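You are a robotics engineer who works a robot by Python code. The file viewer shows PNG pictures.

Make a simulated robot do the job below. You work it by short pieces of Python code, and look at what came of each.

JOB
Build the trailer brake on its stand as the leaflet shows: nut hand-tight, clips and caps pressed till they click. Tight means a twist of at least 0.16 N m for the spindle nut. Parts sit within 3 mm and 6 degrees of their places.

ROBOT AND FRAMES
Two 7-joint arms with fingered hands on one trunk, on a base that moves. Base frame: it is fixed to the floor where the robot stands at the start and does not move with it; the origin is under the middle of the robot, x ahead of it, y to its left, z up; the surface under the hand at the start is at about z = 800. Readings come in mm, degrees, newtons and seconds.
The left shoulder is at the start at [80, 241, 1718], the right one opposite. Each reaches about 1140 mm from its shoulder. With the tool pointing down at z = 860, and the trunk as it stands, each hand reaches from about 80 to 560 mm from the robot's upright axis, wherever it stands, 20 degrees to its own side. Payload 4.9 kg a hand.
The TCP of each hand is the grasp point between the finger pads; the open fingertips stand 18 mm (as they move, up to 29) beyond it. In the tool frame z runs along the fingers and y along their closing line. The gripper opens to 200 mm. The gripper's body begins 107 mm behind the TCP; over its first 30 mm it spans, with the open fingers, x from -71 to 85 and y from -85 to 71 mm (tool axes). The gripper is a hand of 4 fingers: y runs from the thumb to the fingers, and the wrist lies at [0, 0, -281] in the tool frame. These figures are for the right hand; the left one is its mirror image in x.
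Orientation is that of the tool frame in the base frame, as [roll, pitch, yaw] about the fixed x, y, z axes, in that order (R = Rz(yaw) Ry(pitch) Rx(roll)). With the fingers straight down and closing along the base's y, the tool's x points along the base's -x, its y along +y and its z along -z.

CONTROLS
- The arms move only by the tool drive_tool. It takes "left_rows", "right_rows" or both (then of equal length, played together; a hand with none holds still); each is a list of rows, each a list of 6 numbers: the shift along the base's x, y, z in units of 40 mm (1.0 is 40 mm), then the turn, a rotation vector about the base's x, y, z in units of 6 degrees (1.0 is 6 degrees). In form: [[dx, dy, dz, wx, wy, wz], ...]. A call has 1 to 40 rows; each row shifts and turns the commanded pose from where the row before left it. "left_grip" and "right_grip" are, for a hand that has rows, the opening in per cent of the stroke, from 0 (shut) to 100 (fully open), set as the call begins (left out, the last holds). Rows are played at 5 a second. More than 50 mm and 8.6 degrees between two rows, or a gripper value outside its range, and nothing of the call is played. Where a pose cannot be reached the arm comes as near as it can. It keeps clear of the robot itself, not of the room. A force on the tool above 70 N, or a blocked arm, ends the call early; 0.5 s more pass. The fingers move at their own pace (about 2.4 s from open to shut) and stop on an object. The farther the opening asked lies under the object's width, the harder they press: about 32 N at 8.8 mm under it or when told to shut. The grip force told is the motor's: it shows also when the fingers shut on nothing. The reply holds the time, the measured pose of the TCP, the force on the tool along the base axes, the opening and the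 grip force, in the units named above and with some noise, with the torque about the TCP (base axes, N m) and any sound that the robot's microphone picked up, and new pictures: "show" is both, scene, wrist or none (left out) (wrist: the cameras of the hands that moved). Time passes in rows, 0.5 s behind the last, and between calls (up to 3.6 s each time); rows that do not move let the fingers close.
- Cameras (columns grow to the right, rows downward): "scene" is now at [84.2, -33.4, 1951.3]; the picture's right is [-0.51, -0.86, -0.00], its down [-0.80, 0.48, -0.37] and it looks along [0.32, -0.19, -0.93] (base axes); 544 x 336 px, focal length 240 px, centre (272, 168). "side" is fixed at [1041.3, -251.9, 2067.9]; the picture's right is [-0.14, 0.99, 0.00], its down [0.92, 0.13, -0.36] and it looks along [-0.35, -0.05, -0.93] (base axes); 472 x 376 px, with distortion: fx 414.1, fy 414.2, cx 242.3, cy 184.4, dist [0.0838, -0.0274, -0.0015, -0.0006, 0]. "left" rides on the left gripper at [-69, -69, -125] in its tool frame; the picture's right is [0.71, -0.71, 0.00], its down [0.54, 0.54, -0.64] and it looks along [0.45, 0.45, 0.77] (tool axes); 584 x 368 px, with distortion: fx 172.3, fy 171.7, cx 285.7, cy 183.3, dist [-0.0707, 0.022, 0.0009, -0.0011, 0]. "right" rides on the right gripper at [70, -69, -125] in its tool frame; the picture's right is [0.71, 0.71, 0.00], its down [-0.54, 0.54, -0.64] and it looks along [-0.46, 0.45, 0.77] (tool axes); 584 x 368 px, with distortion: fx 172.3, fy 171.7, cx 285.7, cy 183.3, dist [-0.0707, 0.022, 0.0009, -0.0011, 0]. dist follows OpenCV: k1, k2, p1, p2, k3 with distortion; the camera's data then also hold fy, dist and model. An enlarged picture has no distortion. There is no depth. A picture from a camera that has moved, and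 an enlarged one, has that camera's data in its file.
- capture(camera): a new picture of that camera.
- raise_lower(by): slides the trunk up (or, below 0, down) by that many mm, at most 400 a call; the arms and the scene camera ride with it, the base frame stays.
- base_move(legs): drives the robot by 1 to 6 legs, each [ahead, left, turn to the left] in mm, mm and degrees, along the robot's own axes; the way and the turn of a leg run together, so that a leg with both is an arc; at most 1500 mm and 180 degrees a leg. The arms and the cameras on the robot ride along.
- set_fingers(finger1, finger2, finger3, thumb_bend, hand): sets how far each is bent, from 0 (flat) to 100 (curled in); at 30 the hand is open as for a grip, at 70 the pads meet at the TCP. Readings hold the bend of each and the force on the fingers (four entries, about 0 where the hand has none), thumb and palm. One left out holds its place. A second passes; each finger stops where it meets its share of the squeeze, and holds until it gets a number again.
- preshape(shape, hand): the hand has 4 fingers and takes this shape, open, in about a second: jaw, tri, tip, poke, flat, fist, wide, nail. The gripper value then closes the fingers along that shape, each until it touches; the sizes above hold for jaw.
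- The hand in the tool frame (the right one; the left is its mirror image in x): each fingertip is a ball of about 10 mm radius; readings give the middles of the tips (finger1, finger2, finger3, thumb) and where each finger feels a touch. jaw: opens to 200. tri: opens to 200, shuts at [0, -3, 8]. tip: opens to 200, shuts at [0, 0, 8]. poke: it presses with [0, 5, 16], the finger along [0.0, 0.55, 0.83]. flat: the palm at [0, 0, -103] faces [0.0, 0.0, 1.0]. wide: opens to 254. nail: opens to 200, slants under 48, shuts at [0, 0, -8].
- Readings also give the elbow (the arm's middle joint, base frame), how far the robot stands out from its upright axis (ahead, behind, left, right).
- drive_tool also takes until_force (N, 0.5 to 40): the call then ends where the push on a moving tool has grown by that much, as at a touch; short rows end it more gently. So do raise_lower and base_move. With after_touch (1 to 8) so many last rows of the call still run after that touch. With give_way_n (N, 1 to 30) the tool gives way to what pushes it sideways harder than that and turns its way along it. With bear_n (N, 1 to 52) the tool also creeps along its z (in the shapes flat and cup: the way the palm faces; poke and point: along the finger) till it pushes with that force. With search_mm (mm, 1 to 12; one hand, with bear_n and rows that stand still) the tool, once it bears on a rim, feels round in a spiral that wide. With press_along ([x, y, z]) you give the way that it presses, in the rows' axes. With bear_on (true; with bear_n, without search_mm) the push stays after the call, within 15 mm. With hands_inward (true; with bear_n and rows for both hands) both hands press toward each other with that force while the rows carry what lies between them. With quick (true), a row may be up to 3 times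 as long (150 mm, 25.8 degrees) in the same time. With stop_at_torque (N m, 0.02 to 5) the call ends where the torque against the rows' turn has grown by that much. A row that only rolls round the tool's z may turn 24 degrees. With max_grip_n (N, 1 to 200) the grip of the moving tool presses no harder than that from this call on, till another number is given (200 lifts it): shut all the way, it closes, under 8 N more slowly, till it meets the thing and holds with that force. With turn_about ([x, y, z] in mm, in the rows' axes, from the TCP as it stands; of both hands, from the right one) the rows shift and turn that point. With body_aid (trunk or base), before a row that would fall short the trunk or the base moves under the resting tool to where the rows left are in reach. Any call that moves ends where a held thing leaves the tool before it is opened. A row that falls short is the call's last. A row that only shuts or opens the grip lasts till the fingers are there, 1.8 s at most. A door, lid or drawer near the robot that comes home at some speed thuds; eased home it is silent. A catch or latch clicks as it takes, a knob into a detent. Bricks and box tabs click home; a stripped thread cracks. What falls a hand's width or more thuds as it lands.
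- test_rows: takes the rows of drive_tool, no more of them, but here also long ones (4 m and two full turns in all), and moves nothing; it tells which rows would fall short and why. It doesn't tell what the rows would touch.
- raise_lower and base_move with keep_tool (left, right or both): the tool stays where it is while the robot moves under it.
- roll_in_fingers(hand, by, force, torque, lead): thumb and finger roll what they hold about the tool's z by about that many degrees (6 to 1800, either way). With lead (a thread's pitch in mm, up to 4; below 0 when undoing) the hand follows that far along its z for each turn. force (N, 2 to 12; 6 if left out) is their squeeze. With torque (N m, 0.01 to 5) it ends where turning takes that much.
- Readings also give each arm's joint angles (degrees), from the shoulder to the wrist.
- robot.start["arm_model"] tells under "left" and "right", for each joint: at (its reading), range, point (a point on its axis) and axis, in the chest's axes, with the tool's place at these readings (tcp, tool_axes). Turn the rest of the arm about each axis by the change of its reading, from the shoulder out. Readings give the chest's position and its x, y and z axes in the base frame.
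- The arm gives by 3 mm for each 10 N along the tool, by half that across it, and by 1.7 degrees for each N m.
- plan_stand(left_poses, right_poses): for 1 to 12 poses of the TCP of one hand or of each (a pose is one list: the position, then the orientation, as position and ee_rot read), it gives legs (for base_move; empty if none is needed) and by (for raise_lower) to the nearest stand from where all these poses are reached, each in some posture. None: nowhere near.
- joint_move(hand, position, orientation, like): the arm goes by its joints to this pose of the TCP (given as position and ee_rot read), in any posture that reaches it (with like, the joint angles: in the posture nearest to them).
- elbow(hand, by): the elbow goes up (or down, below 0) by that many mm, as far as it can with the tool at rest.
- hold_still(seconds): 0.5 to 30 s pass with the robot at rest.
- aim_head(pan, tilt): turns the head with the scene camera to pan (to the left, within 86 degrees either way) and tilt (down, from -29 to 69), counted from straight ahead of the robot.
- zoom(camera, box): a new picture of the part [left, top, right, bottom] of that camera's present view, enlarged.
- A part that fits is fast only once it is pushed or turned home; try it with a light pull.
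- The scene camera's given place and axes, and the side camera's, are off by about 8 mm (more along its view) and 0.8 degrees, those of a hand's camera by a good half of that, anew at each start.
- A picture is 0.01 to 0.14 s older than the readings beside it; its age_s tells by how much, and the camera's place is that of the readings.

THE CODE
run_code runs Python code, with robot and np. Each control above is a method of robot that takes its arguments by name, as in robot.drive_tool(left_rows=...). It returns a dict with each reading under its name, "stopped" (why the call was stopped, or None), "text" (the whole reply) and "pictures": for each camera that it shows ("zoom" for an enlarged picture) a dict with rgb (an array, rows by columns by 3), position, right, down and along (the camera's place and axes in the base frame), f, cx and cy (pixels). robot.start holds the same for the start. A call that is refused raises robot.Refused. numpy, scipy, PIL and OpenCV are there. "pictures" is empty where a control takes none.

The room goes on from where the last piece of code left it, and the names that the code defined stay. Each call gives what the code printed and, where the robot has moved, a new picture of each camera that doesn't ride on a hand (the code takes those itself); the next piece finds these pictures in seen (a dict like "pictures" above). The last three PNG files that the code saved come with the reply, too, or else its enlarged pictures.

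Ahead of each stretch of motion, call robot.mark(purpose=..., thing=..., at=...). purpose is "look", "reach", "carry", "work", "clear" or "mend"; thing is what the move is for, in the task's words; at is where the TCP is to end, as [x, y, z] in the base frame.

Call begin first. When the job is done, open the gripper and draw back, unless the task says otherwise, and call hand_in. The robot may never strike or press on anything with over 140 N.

Request:
begin()

```text
The code runs in /workdir/runs/start0.
time: 0.0
left_position: [581.6, -91.7, 1173.5]
left_ee_rot: [179.9, -0.1, 179.9]
left_ft_force: [0.3, -0.7, -0.5]
left_ft_torque: [0.01, -0.01, 0.03]
left_grip_width: 200.0
left_gripper_force: 0.1
left_shape: jaw
left_bend: [30.0, 30.0, 30.0, 30.0]
left_finger forces: [0.0, 0.1, 0.0, 0.0, 0.1, 0.0]
left_fingertips: [[-110.0, 0.5, 7.5], [0.1, 110.2, 7.6], [109.4, 0.2, 8.8], [0.3, -110.5, 7.6]]
left_joint angles: [-35.6, 22.1, 2.8, 92.5, -1.1, -114.6, 122.6]
left_elbow: [251.5, 121.9, 1320.4]
right_position: [353.0, -469.1, 1212.2]
right_ee_rot: [179.9, -0.1, -179.9]
right_ft_force: [0.0, 0.1, 0.4]
right_ft_torque: [-0.03, -0.03, 0.04]
right_grip_width: 200.0
right_gripper_force: 0.0
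right_shape: jaw
right_bend: [30.0, 30.0, 30.0, 30.0]
right_finger forces: [0.1, 0.1, 0.1, 0.0, 0.0, 0.0]
right_fingertips: [[109.0, 0.1, 8.4], [-0.5, 109.9, 8.0], [-108.8, 0.4, 8.6], [-0.3, -110.4, 7.4]]
right_joint angles: [-64.8, -58.1, 67.3, 132.9, 52.1, -96.9, -68.0]
right_elbow: [-43.0, -590.2, 1467.3]
trunk travel left (down, up): [-736.0, 104.0]
robot x, y, heading: [-6.7, -1.0, 0.3]
stands out: [701.0, 300.0, 348.0, 686.0]
chest position: [2.1, -1.8, 1718.7]
chest axes: [[1.0, 0.0, -0.0012], [0.0, 1.0, 0.0013], [0.0012, -0.0013, 1.0]]
head pan, tilt: [-30.8, 68.3]
at 0 s; pictures: scene, side
```

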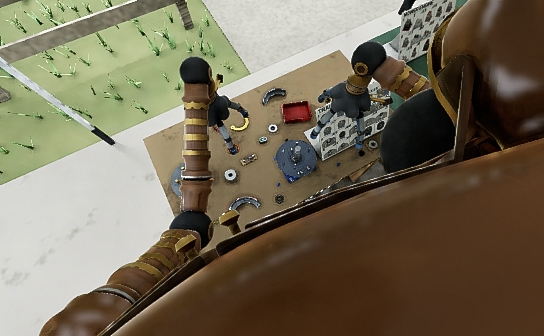

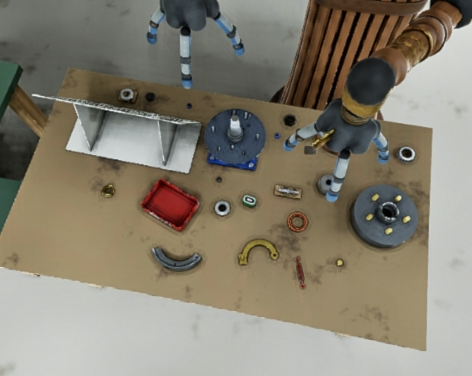

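```python
from PIL import Image
import cv2
print(robot.start.keys())
def save(p,name,scale=1):
    im=Image.fromarray(p['rgb'])
    if scale!=1: im=im.resize((int(im.width*scale),int(im.height*scale)),Image.LANCZOS)
    im.save(name)
def Z(cam,box,name=None):
    r=robot.zoom(camera=cam,box=box)
    p=r['pictures']['zoom']
    if name: save(p,name)
    return p
p=Z('scene',[300,80,400,170],'z1.png')
print({k:(v if k!='rgb' else v.shape) for k,v in p.items()})
r=robot.capture(camera='right'); save(r['pictures']['right'],'z2.png',2)
r=robot.capture(camera='left'); save(r['pictures']['left'],'z3.png',2)
print(r['text'])
```

```text
dict_keys(['stopped', 'text', 'time', 'left_position', 'left_ee_rot', 'left_ft_force', 'left_ft_torque', 'left_grip_width', 'left_gripper_force', 'left_shape', 'left_bend', 'left_finger forces', 'left_fingertips', 'left_joint angles', 'left_elbow', 'right_position', 'right_ee_rot', 'right_ft_force', 'right_ft_torque', 'right_grip_width', 'right_gripper_force', 'right_shape', 'right_bend', 'right_finger forces', 'right_fingertips', 'right_joint angles', 'right_elbow', 'trunk travel left (down, up)', 'robot x, y, heading', 'stands out', 'chest position', 'chest axes', 'head pan, tilt', 'pictures', 'arm_model'])
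{'position': array([  84.2,  -33.4, 1951.3]), 'right': array([-5.113e-01, -8.594e-01, -5.000e-04]), 'down': array([-0.7988,  0.4755, -0.3685]), 'along': array([ 0.3169, -0.188 , -0.9296]), 'f': 894.1, 'cx': -19.2, 'cy': 328.5, 'age_s': 0.033, 'rgb': (336, 544, 3)}
taken
at 0 s; pictures: z1.png, z2.png, z3.png
```

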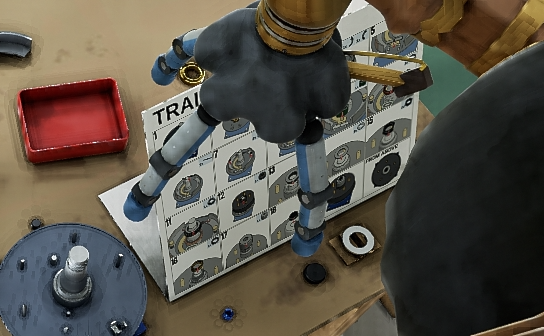

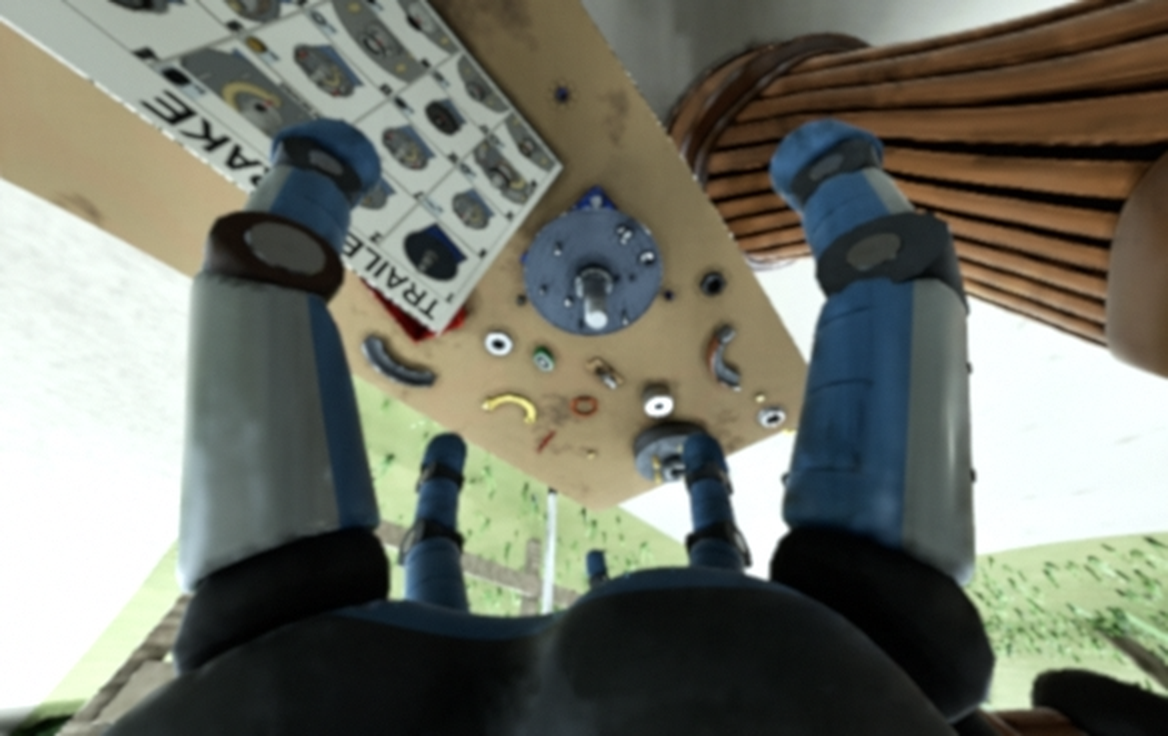

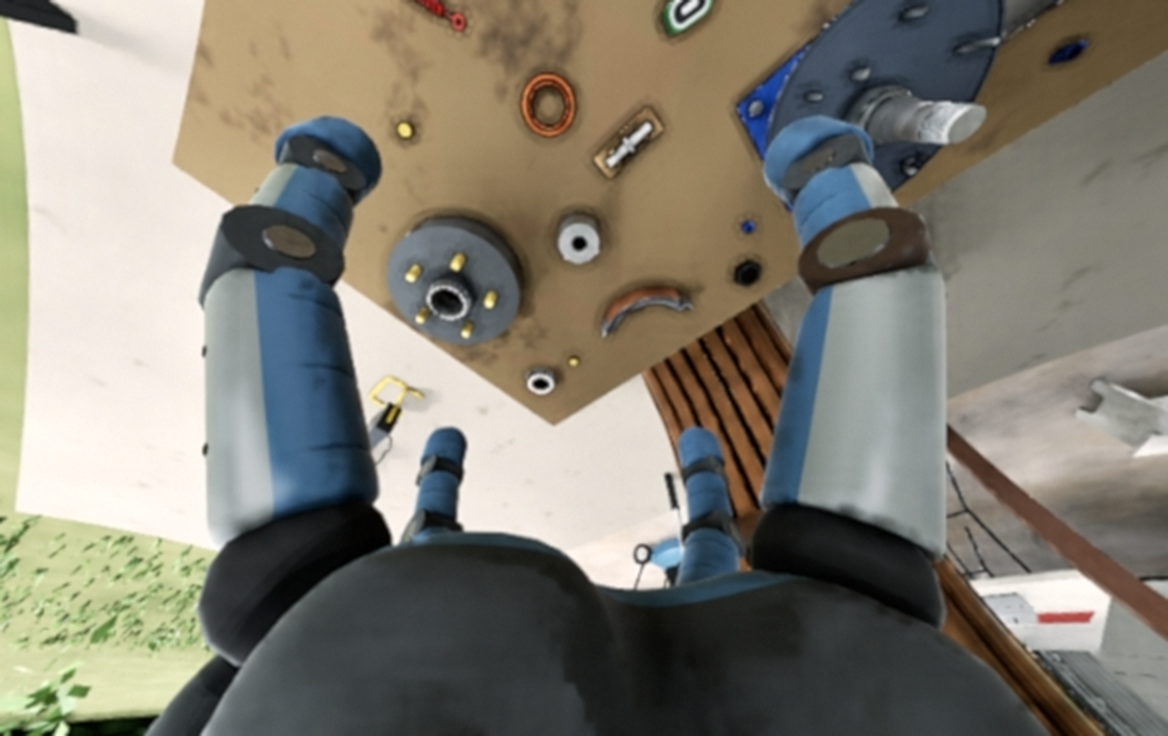

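```python
def rot(p,name,k=2,scale=2):
    im=Image.fromarray(np.ascontiguousarray(np.rot90(p['rgb'],k)))
    im=im.resize((int(im.width*scale),int(im.height*scale)),Image.LANCZOS); im.save(name)
p=Z('right',[170,60,290,170]); rot(p,'z1.png')
print({k:(v if k!='rgb' else v.shape) for k,v in p.items()})
p=Z('right',[130,0,250,90]); rot(p,'z2.png')
p=Z('right',[20,0,170,100]); rot(p,'z3.png')
```

```text
{'position': array([ 283.4, -538. , 1337.7]), 'right': array([-0.7061,  0.7081,  0.0015]), 'down': array([0.5431, 0.5401, 0.6429]), 'along': array([ 0.4544,  0.4548, -0.766 ]), 'f': 548.0, 'cx': 478.0, 'cy': 414.7, 'age_s': 0.034, 'rgb': (372, 584, 3)}
at 0 s; pictures: z1.png, z2.png, z3.png
```

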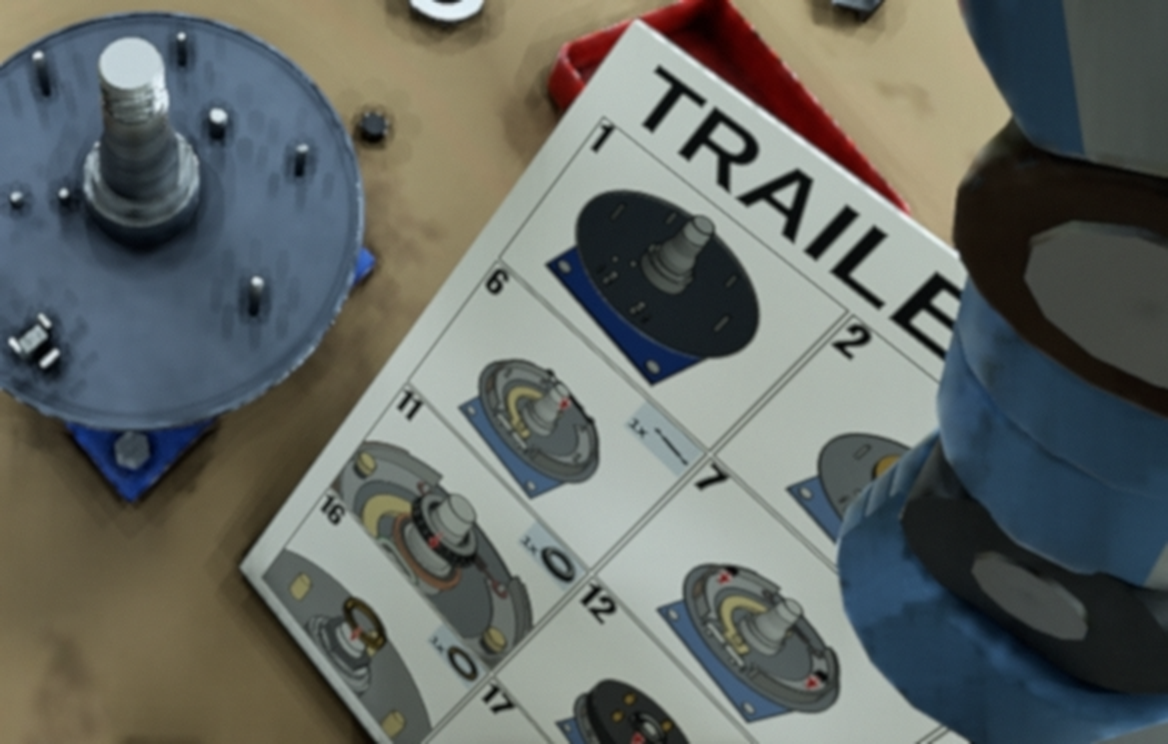

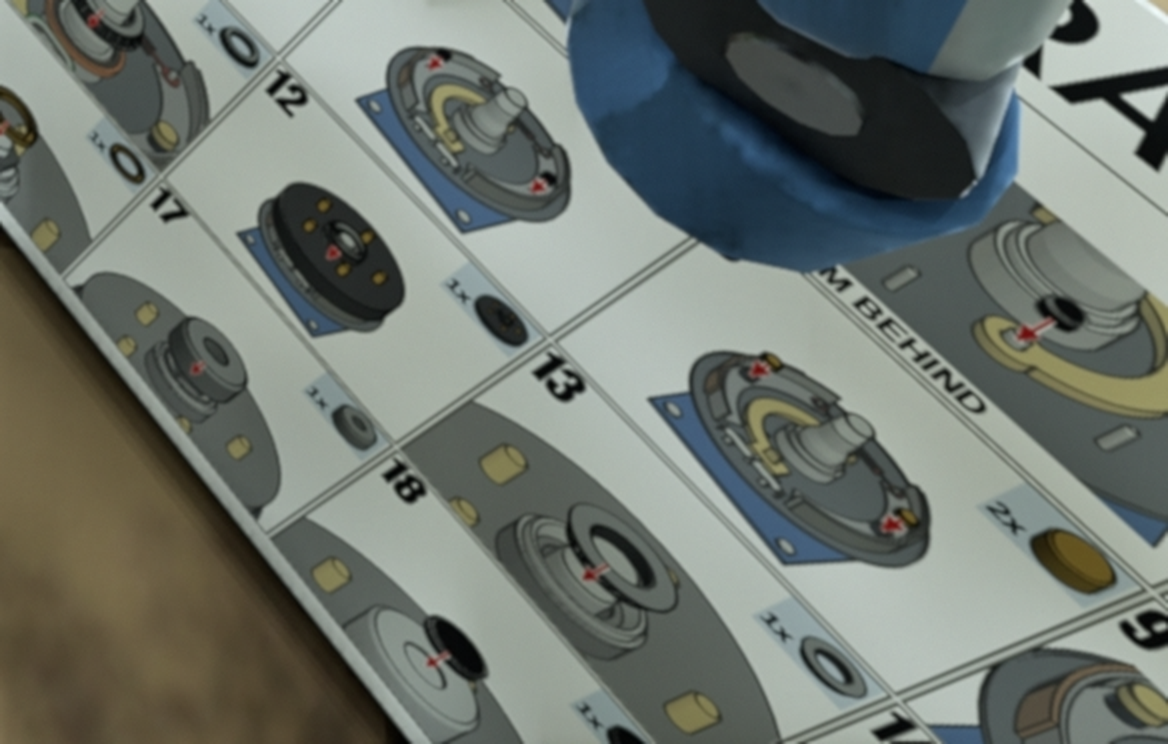

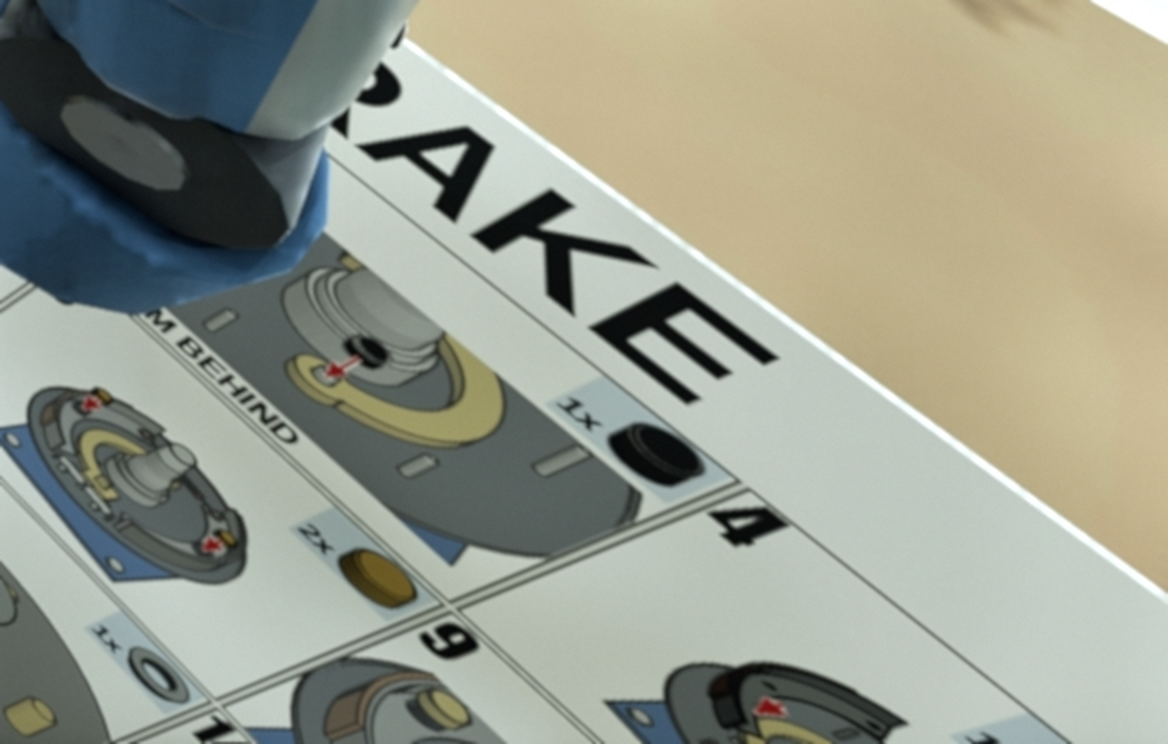

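```python
p=Z('side',[190,90,330,200]); save(p,'z1.png',2)
print({k:(v if k!='rgb' else v.shape) for k,v in p.items()})
p=Z('side',[190,175,350,300]); save(p,'z2.png',2)
p=Z('side',[290,120,440,260]); save(p,'z3.png',2)
```

```text
{'position': array([1041.3, -251.9, 2067.9]), 'right': array([-0.1388,  0.9903,  0.    ]), 'down': array([ 0.9249,  0.1296, -0.3574]), 'along': array([-0.3539, -0.0496, -0.934 ]), 'f': 1399.8, 'cx': 176.3, 'cy': 320.4, 'age_s': 0.069, 'rgb': (376, 472, 3)}
at 0 s; pictures: z1.png, z2.png, z3.png
```

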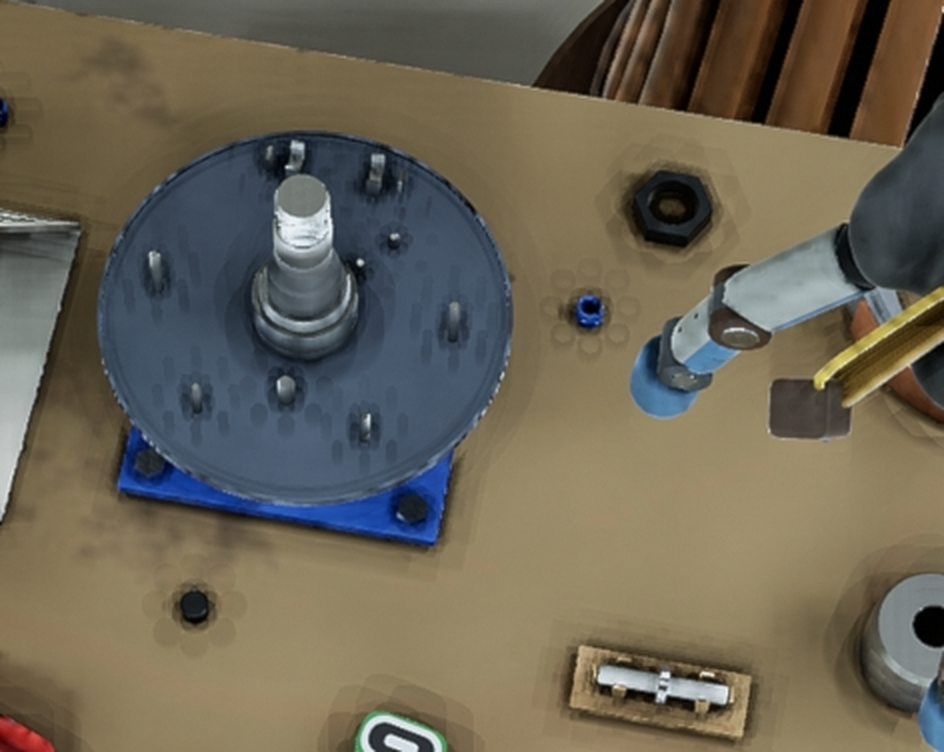

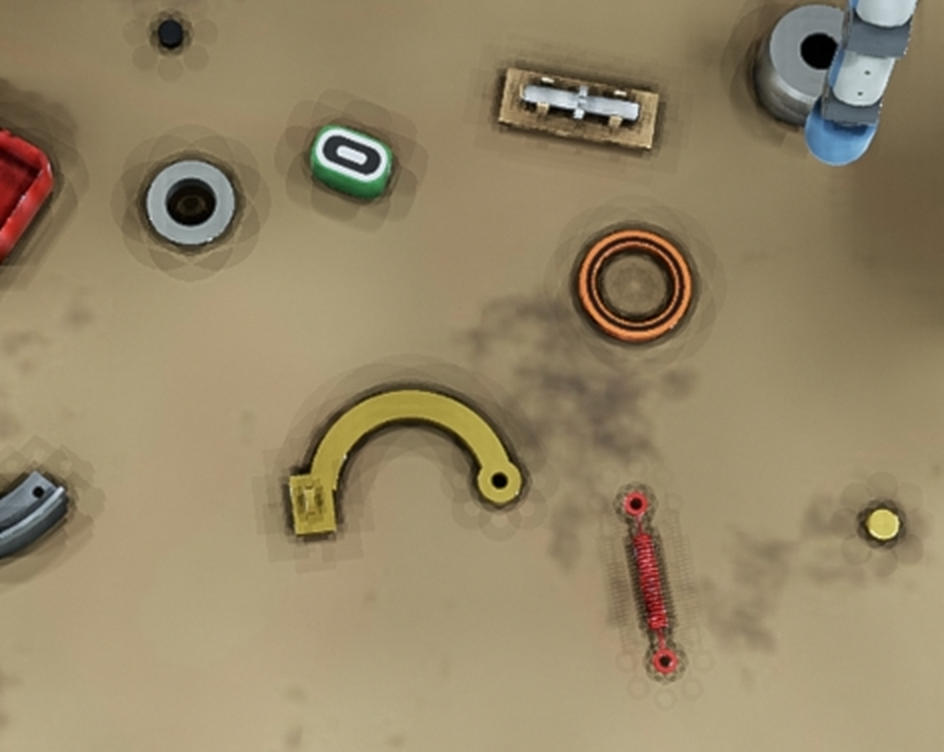

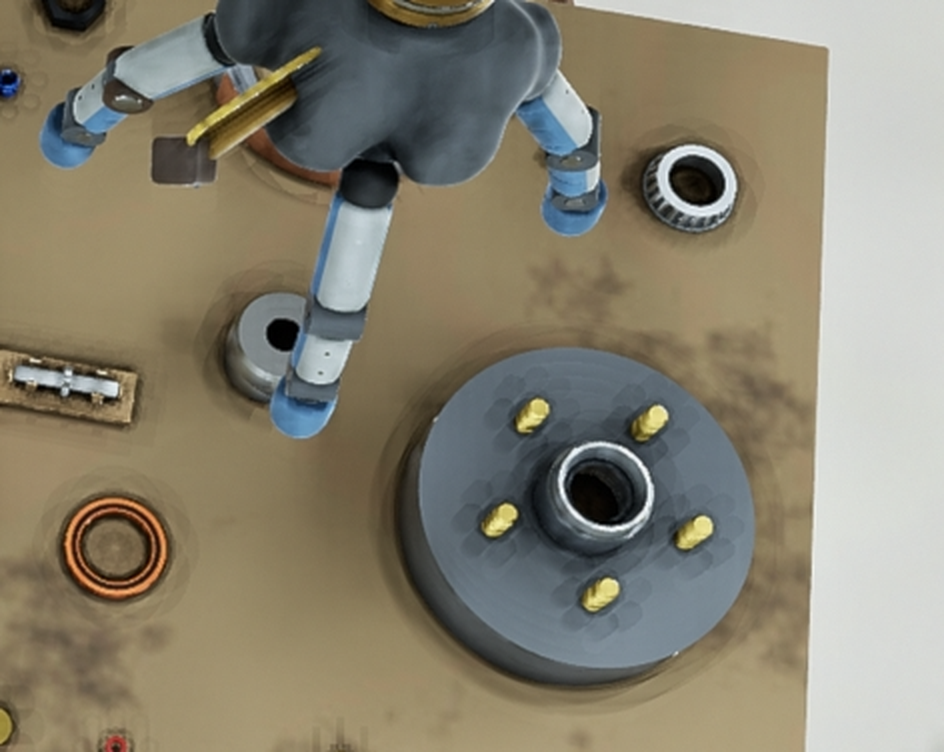

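```python
p=Z('side',[90,70,210,160]); save(p,'z1.png',2)
p=Z('side',[90,165,220,285]); save(p,'z2.png',2)
p=Z('scene',[205,140,325,215]); save(p,'z3.png',2)
```

```text
at 0 s; pictures: z1.png, z2.png, z3.png
```

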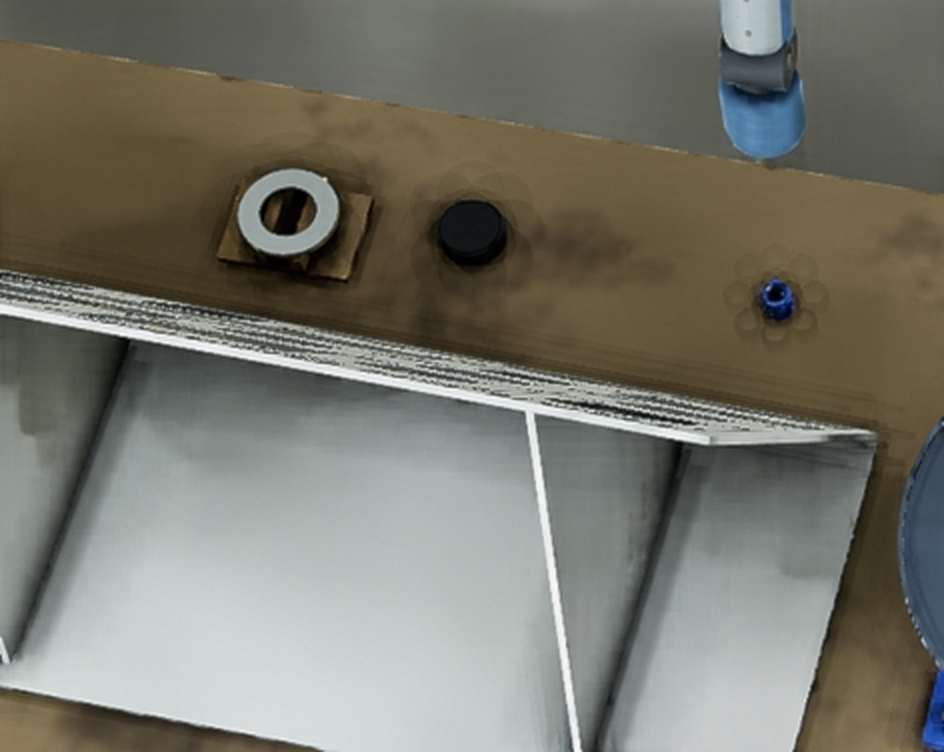

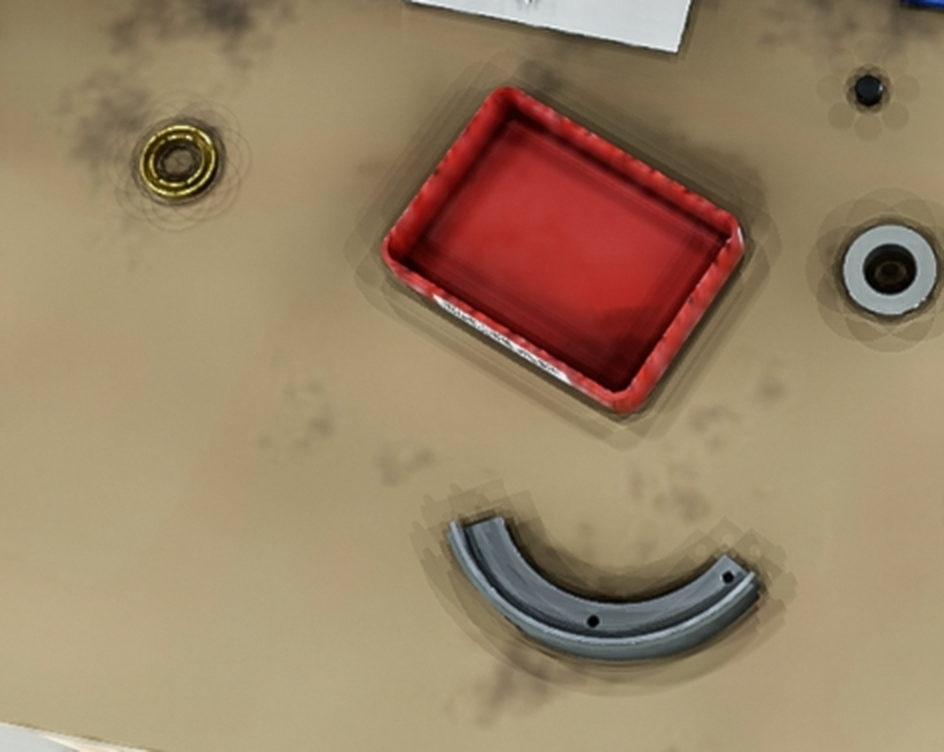

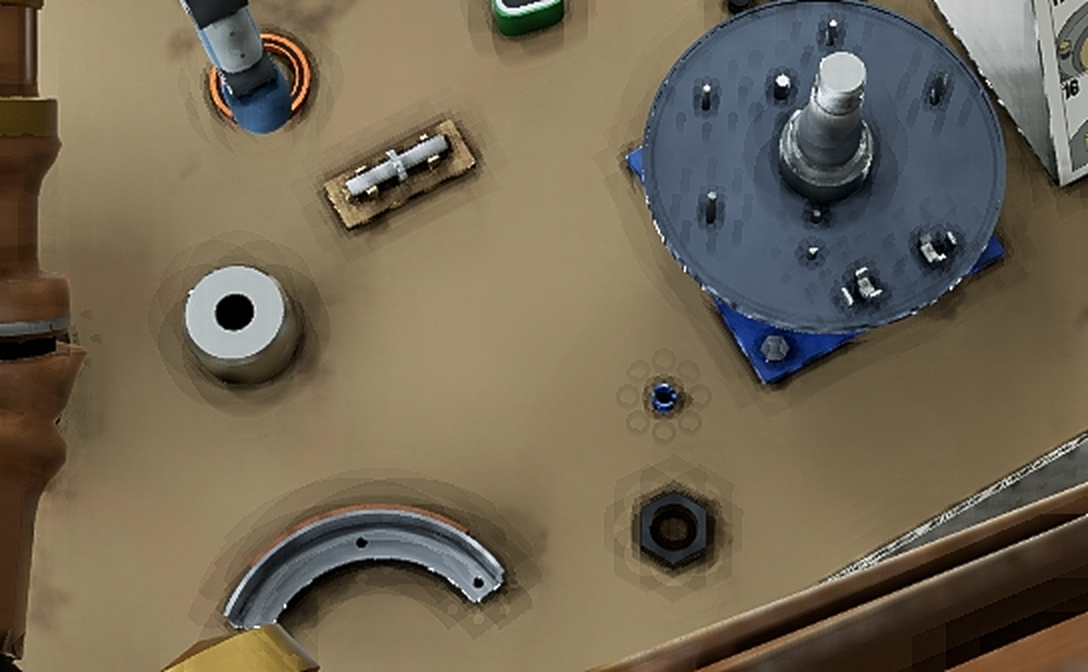

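```python
from scipy.spatial.transform import Rotation as Rot
def cam_R(p): return np.array([p['right'],p['down'],p['along']],float)
def ray(p,u,v):
    if 'dist' in p and p['dist'] is not None:
        K=np.array([[p['f'],0,p['cx']],[0,p.get('fy',p['f']),p['cy']],[0,0,1]])
        xy=cv2.undistortPoints(np.array([[[u,v]]],float),K,np.array(p['dist'],float))[0,0]
    else: xy=[(u-p['cx'])/p['f'],(v-p['cy'])/p['f']]
    d=cam_R(p).T@np.array([xy[0],xy[1],1.]); return np.array(p['position'],float),d/np.linalg.norm(d)
def proj(p,X):
    X=np.atleast_2d(np.array(X,float)); c=(X-np.array(p['position']))@cam_R(p).T
    x=c[:,0]/c[:,2]; y=c[:,1]/c[:,2]
    if 'dist' in p and p['dist'] is not None:
        k1,k2,p1,p2,k3=p['dist']; r2=x*x+y*y; m=1+k1*r2+k2*r2**2+k3*r2**3
        x,y=x*m+2*p1*x*y+p2*(r2+2*x*x), y*m+p1*(r2+2*y*y)+2*p2*x*y
    return np.stack([p['f']*x+p['cx'],p.get('fy',p['f'])*y+p['cy']],1)
def onz(p,u,v,z):
    o,d=ray(p,u,v); return o+d*(z-o[2])/d[2]
def tri(*rays):
    A=np.zeros((3,3));b=np.zeros(3)
    for o,d in rays:
        M=np.eye(3)-np.outer(d,d);A+=M;b+=M@o
    X=np.linalg.solve(A,b)
    return X,[float(np.linalg.norm(np.cross(X-o,d))) for o,d in rays]
np.set_printoptions(precision=1,suppress=True)
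ps=Z('scene',[300,80,400,170]); pr=Z('right',[170,60,290,170]); pd=Z('side',[90,70,210,160])
TL=tri(ray(ps,142,112),ray(pr,584-638/2,372-20/2),ray(pd,710/2,440/2)); print(TL)
BL=tri(ray(ps,168,300),ray(pr,584-243/2,372-572/2),ray(pd,875/2,437/2)); print(BL)
pf=robot.capture(camera='side')['pictures']['side']; print({k:(v if k!='rgb' else v.shape) for k,v in pf.items()})
save(pf,'z1.png',3)
pf2=robot.capture(camera='scene')['pictures']['scene']; save(pf2,'z2.png',3)
print(robot.start['arm_model'])
```

```text
(array([ 510.6, -499.7, 1074.3]), [12.372428442337629, 9.837286169397784, 5.035445947835073])
(array([ 362.8, -491.6,  828.1]), [12.681161127721516, 13.812127260953309, 8.72161932279029])
{'position': array([1041.3, -251.9, 2067.9]), 'right': array([-0.1,  1. ,  0. ]), 'down': array([ 0.9,  0.1, -0.4]), 'along': array([-0.4, -0. , -0.9]), 'f': 414.1, 'cx': 242.3, 'cy': 184.4, 'fy': 414.2, 'dist': array([ 0.1, -0. , -0. , -0. ,  0. ]), 'model': 'radial', 'age_s': 0.069, 'rgb': (376, 472, 3)}
{'left': {'at': [-35.64, 22.09, 2.77, 92.51, -1.14, -114.56, 122.6], 'range': [[-107.0, 107.0], [-66.0, 124.0], [-147.0, 147.0], [2.0, 147.0], [-164.0, 164.0], [-115.0, 115.0], [-172.0, 172.0]], 'point': [[77.9, 243.3, 109.1], [78.0, 243.1, -1.2], [119.1, 213.6, -125.5], [247.5, 123.9, -399.7], [362.7, 49.2, -382.2], [577.6, -88.1, -265.0], [577.7, -88.2, -335.0]], 'axis': [[-0.0012, 0.0013, 1.0], [-0.5827, -0.8127, 0.0003], [-0.3068, 0.2204, 0.9259], [-0.5457, -0.8378, 0.0186], [-0.7656, 0.4894, -0.4175], [-0.5388, -0.8424, 0.0006], [-0.0014, 0.0016, 1.0]], 'slides': [False, False, False, False, False, False, False], 'tcp': [578.0, -88.6, -545.7], 'tool_axes': [[-1.0, 0.0, -0.0014], [0.0, 1.0, -0.0016], [0.0014, -0.0016, -1.0]]}, 'right': {'at': [-64.83, -58.09, 67.29, 132.95, 52.06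, -96.91, -68.0], 'range': [[-107.0, 107.0], [-66.0, 124.0], [-147.0, 147.0], [2.0, 147.0], [-164.0, 164.0], [-115.0, 115.0], [-172.0, 172.0]], 'point': [[77.9, -238.6, 109.7], [78.0, -238.8, -0.6], [29.6, -341.9, -71.5], [-45.0, -591.2, -250.3], [91.7, -571.3, -259.5], [350.1, -467.0, -225.6], [350.2, -467.1, -295.6]], 'axis': [[0.0012, -0.0013, -1.0], [0.9051, -0.4252, 0.0016], [-0.3603, -0.7689, -0.5281], [0.1411, -0.6045, 0.784], [0.9205, 0.3716, 0.1209], [0.3742, -0.9274, 0.0019], [0.0012, -0.0015, -1.0]], 'slides': [False, False, False, False, False, False, False], 'tcp': [350.4, -467.4, -506.3], 'tool_axes': [[-1.0, 0.0005, -0.0012], [0.0005, 1.0, -0.0015], [0.0012, -0.0015, -1.0]]}}
at 0 s; pictures: z1.png, z2.png
```

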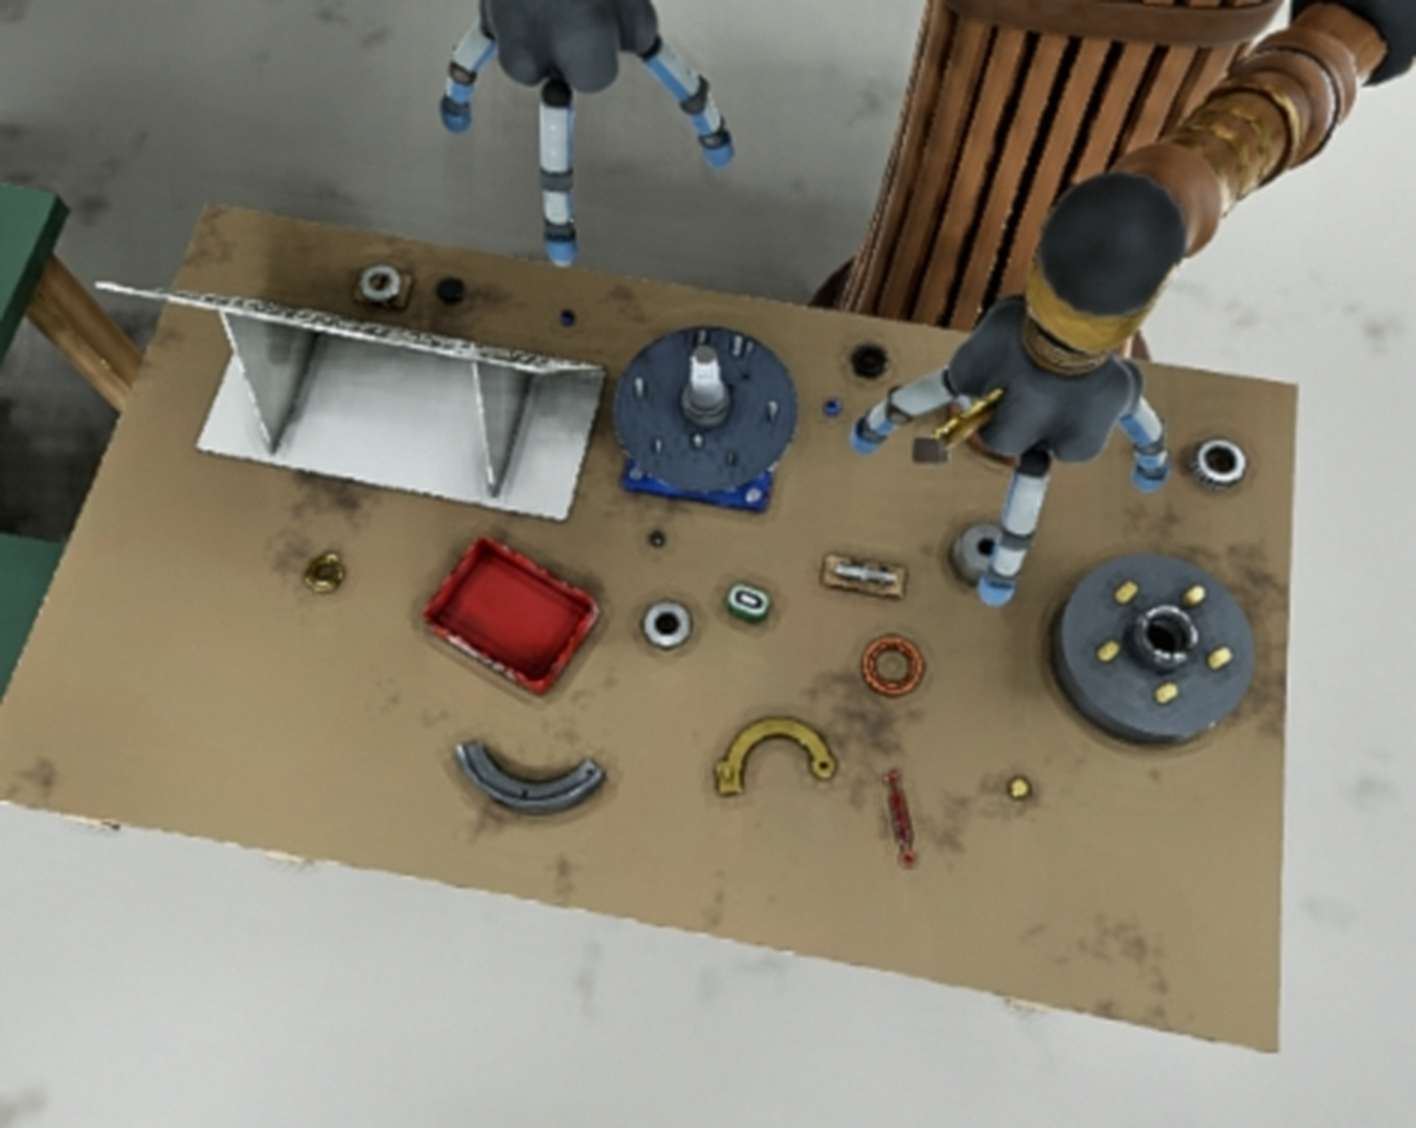

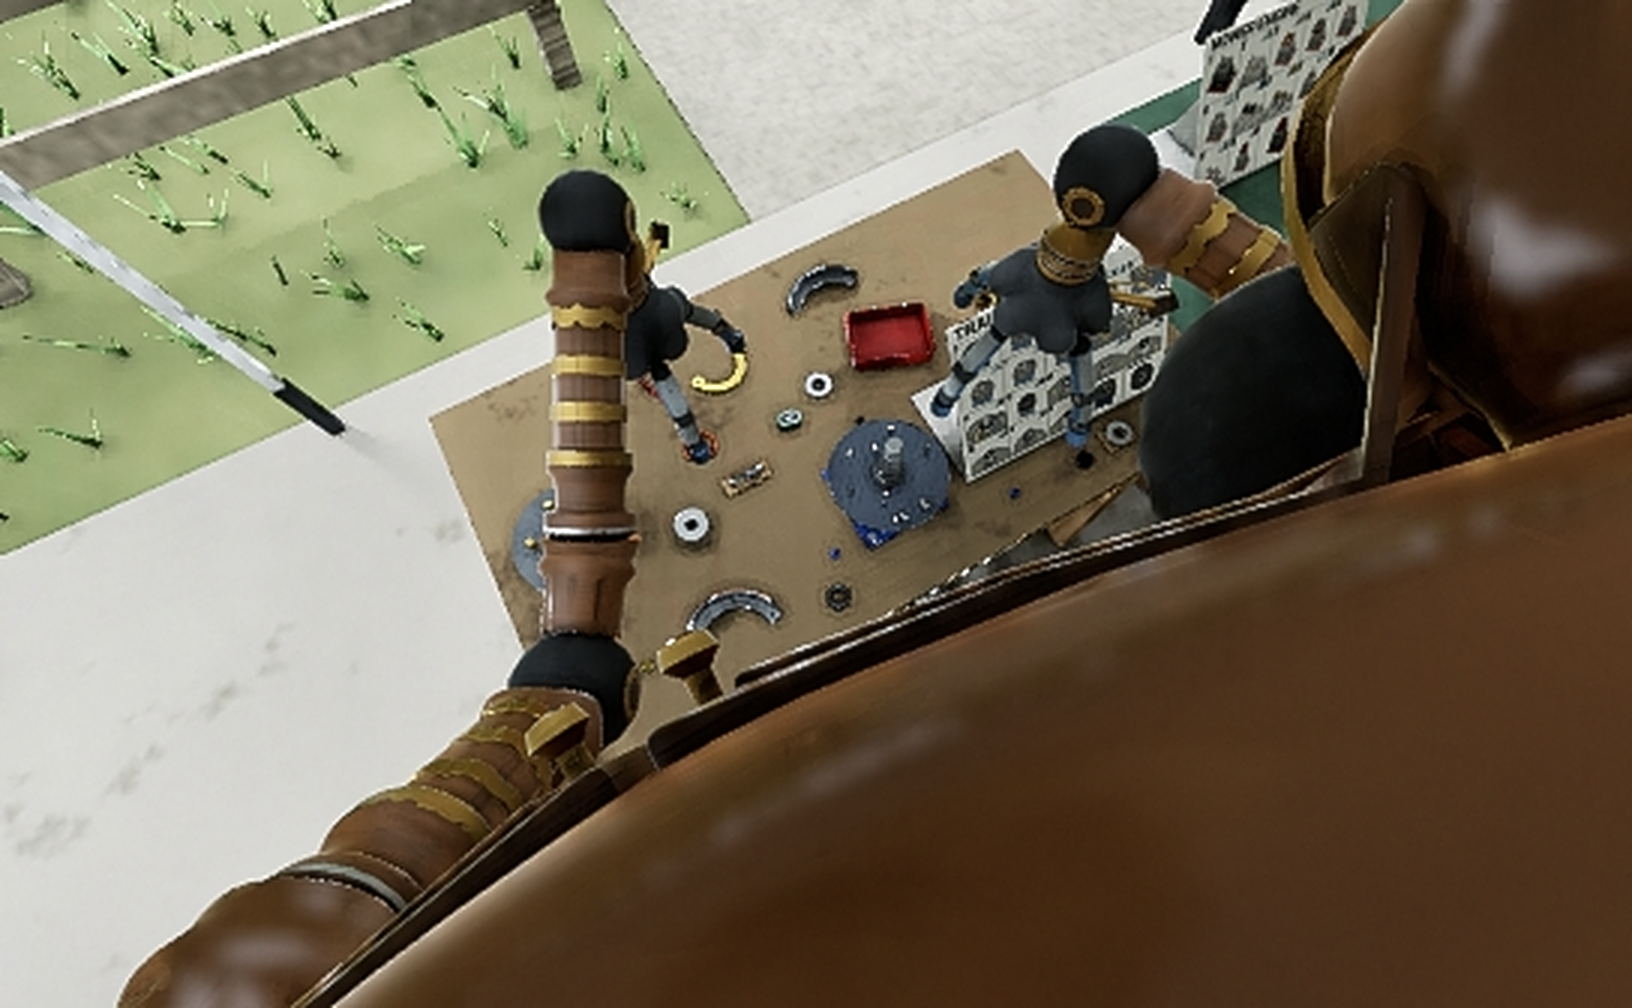

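```python
p=Z('scene',[310,110,370,166]); save(p,'z1.png',3); print(p['f'])
p=Z('scene',[350,85,400,145]); save(p,'z2.png',3); print(p['f'])
```

```text
1437.0
1341.2
at 0 s; pictures: z1.png, z2.png
```

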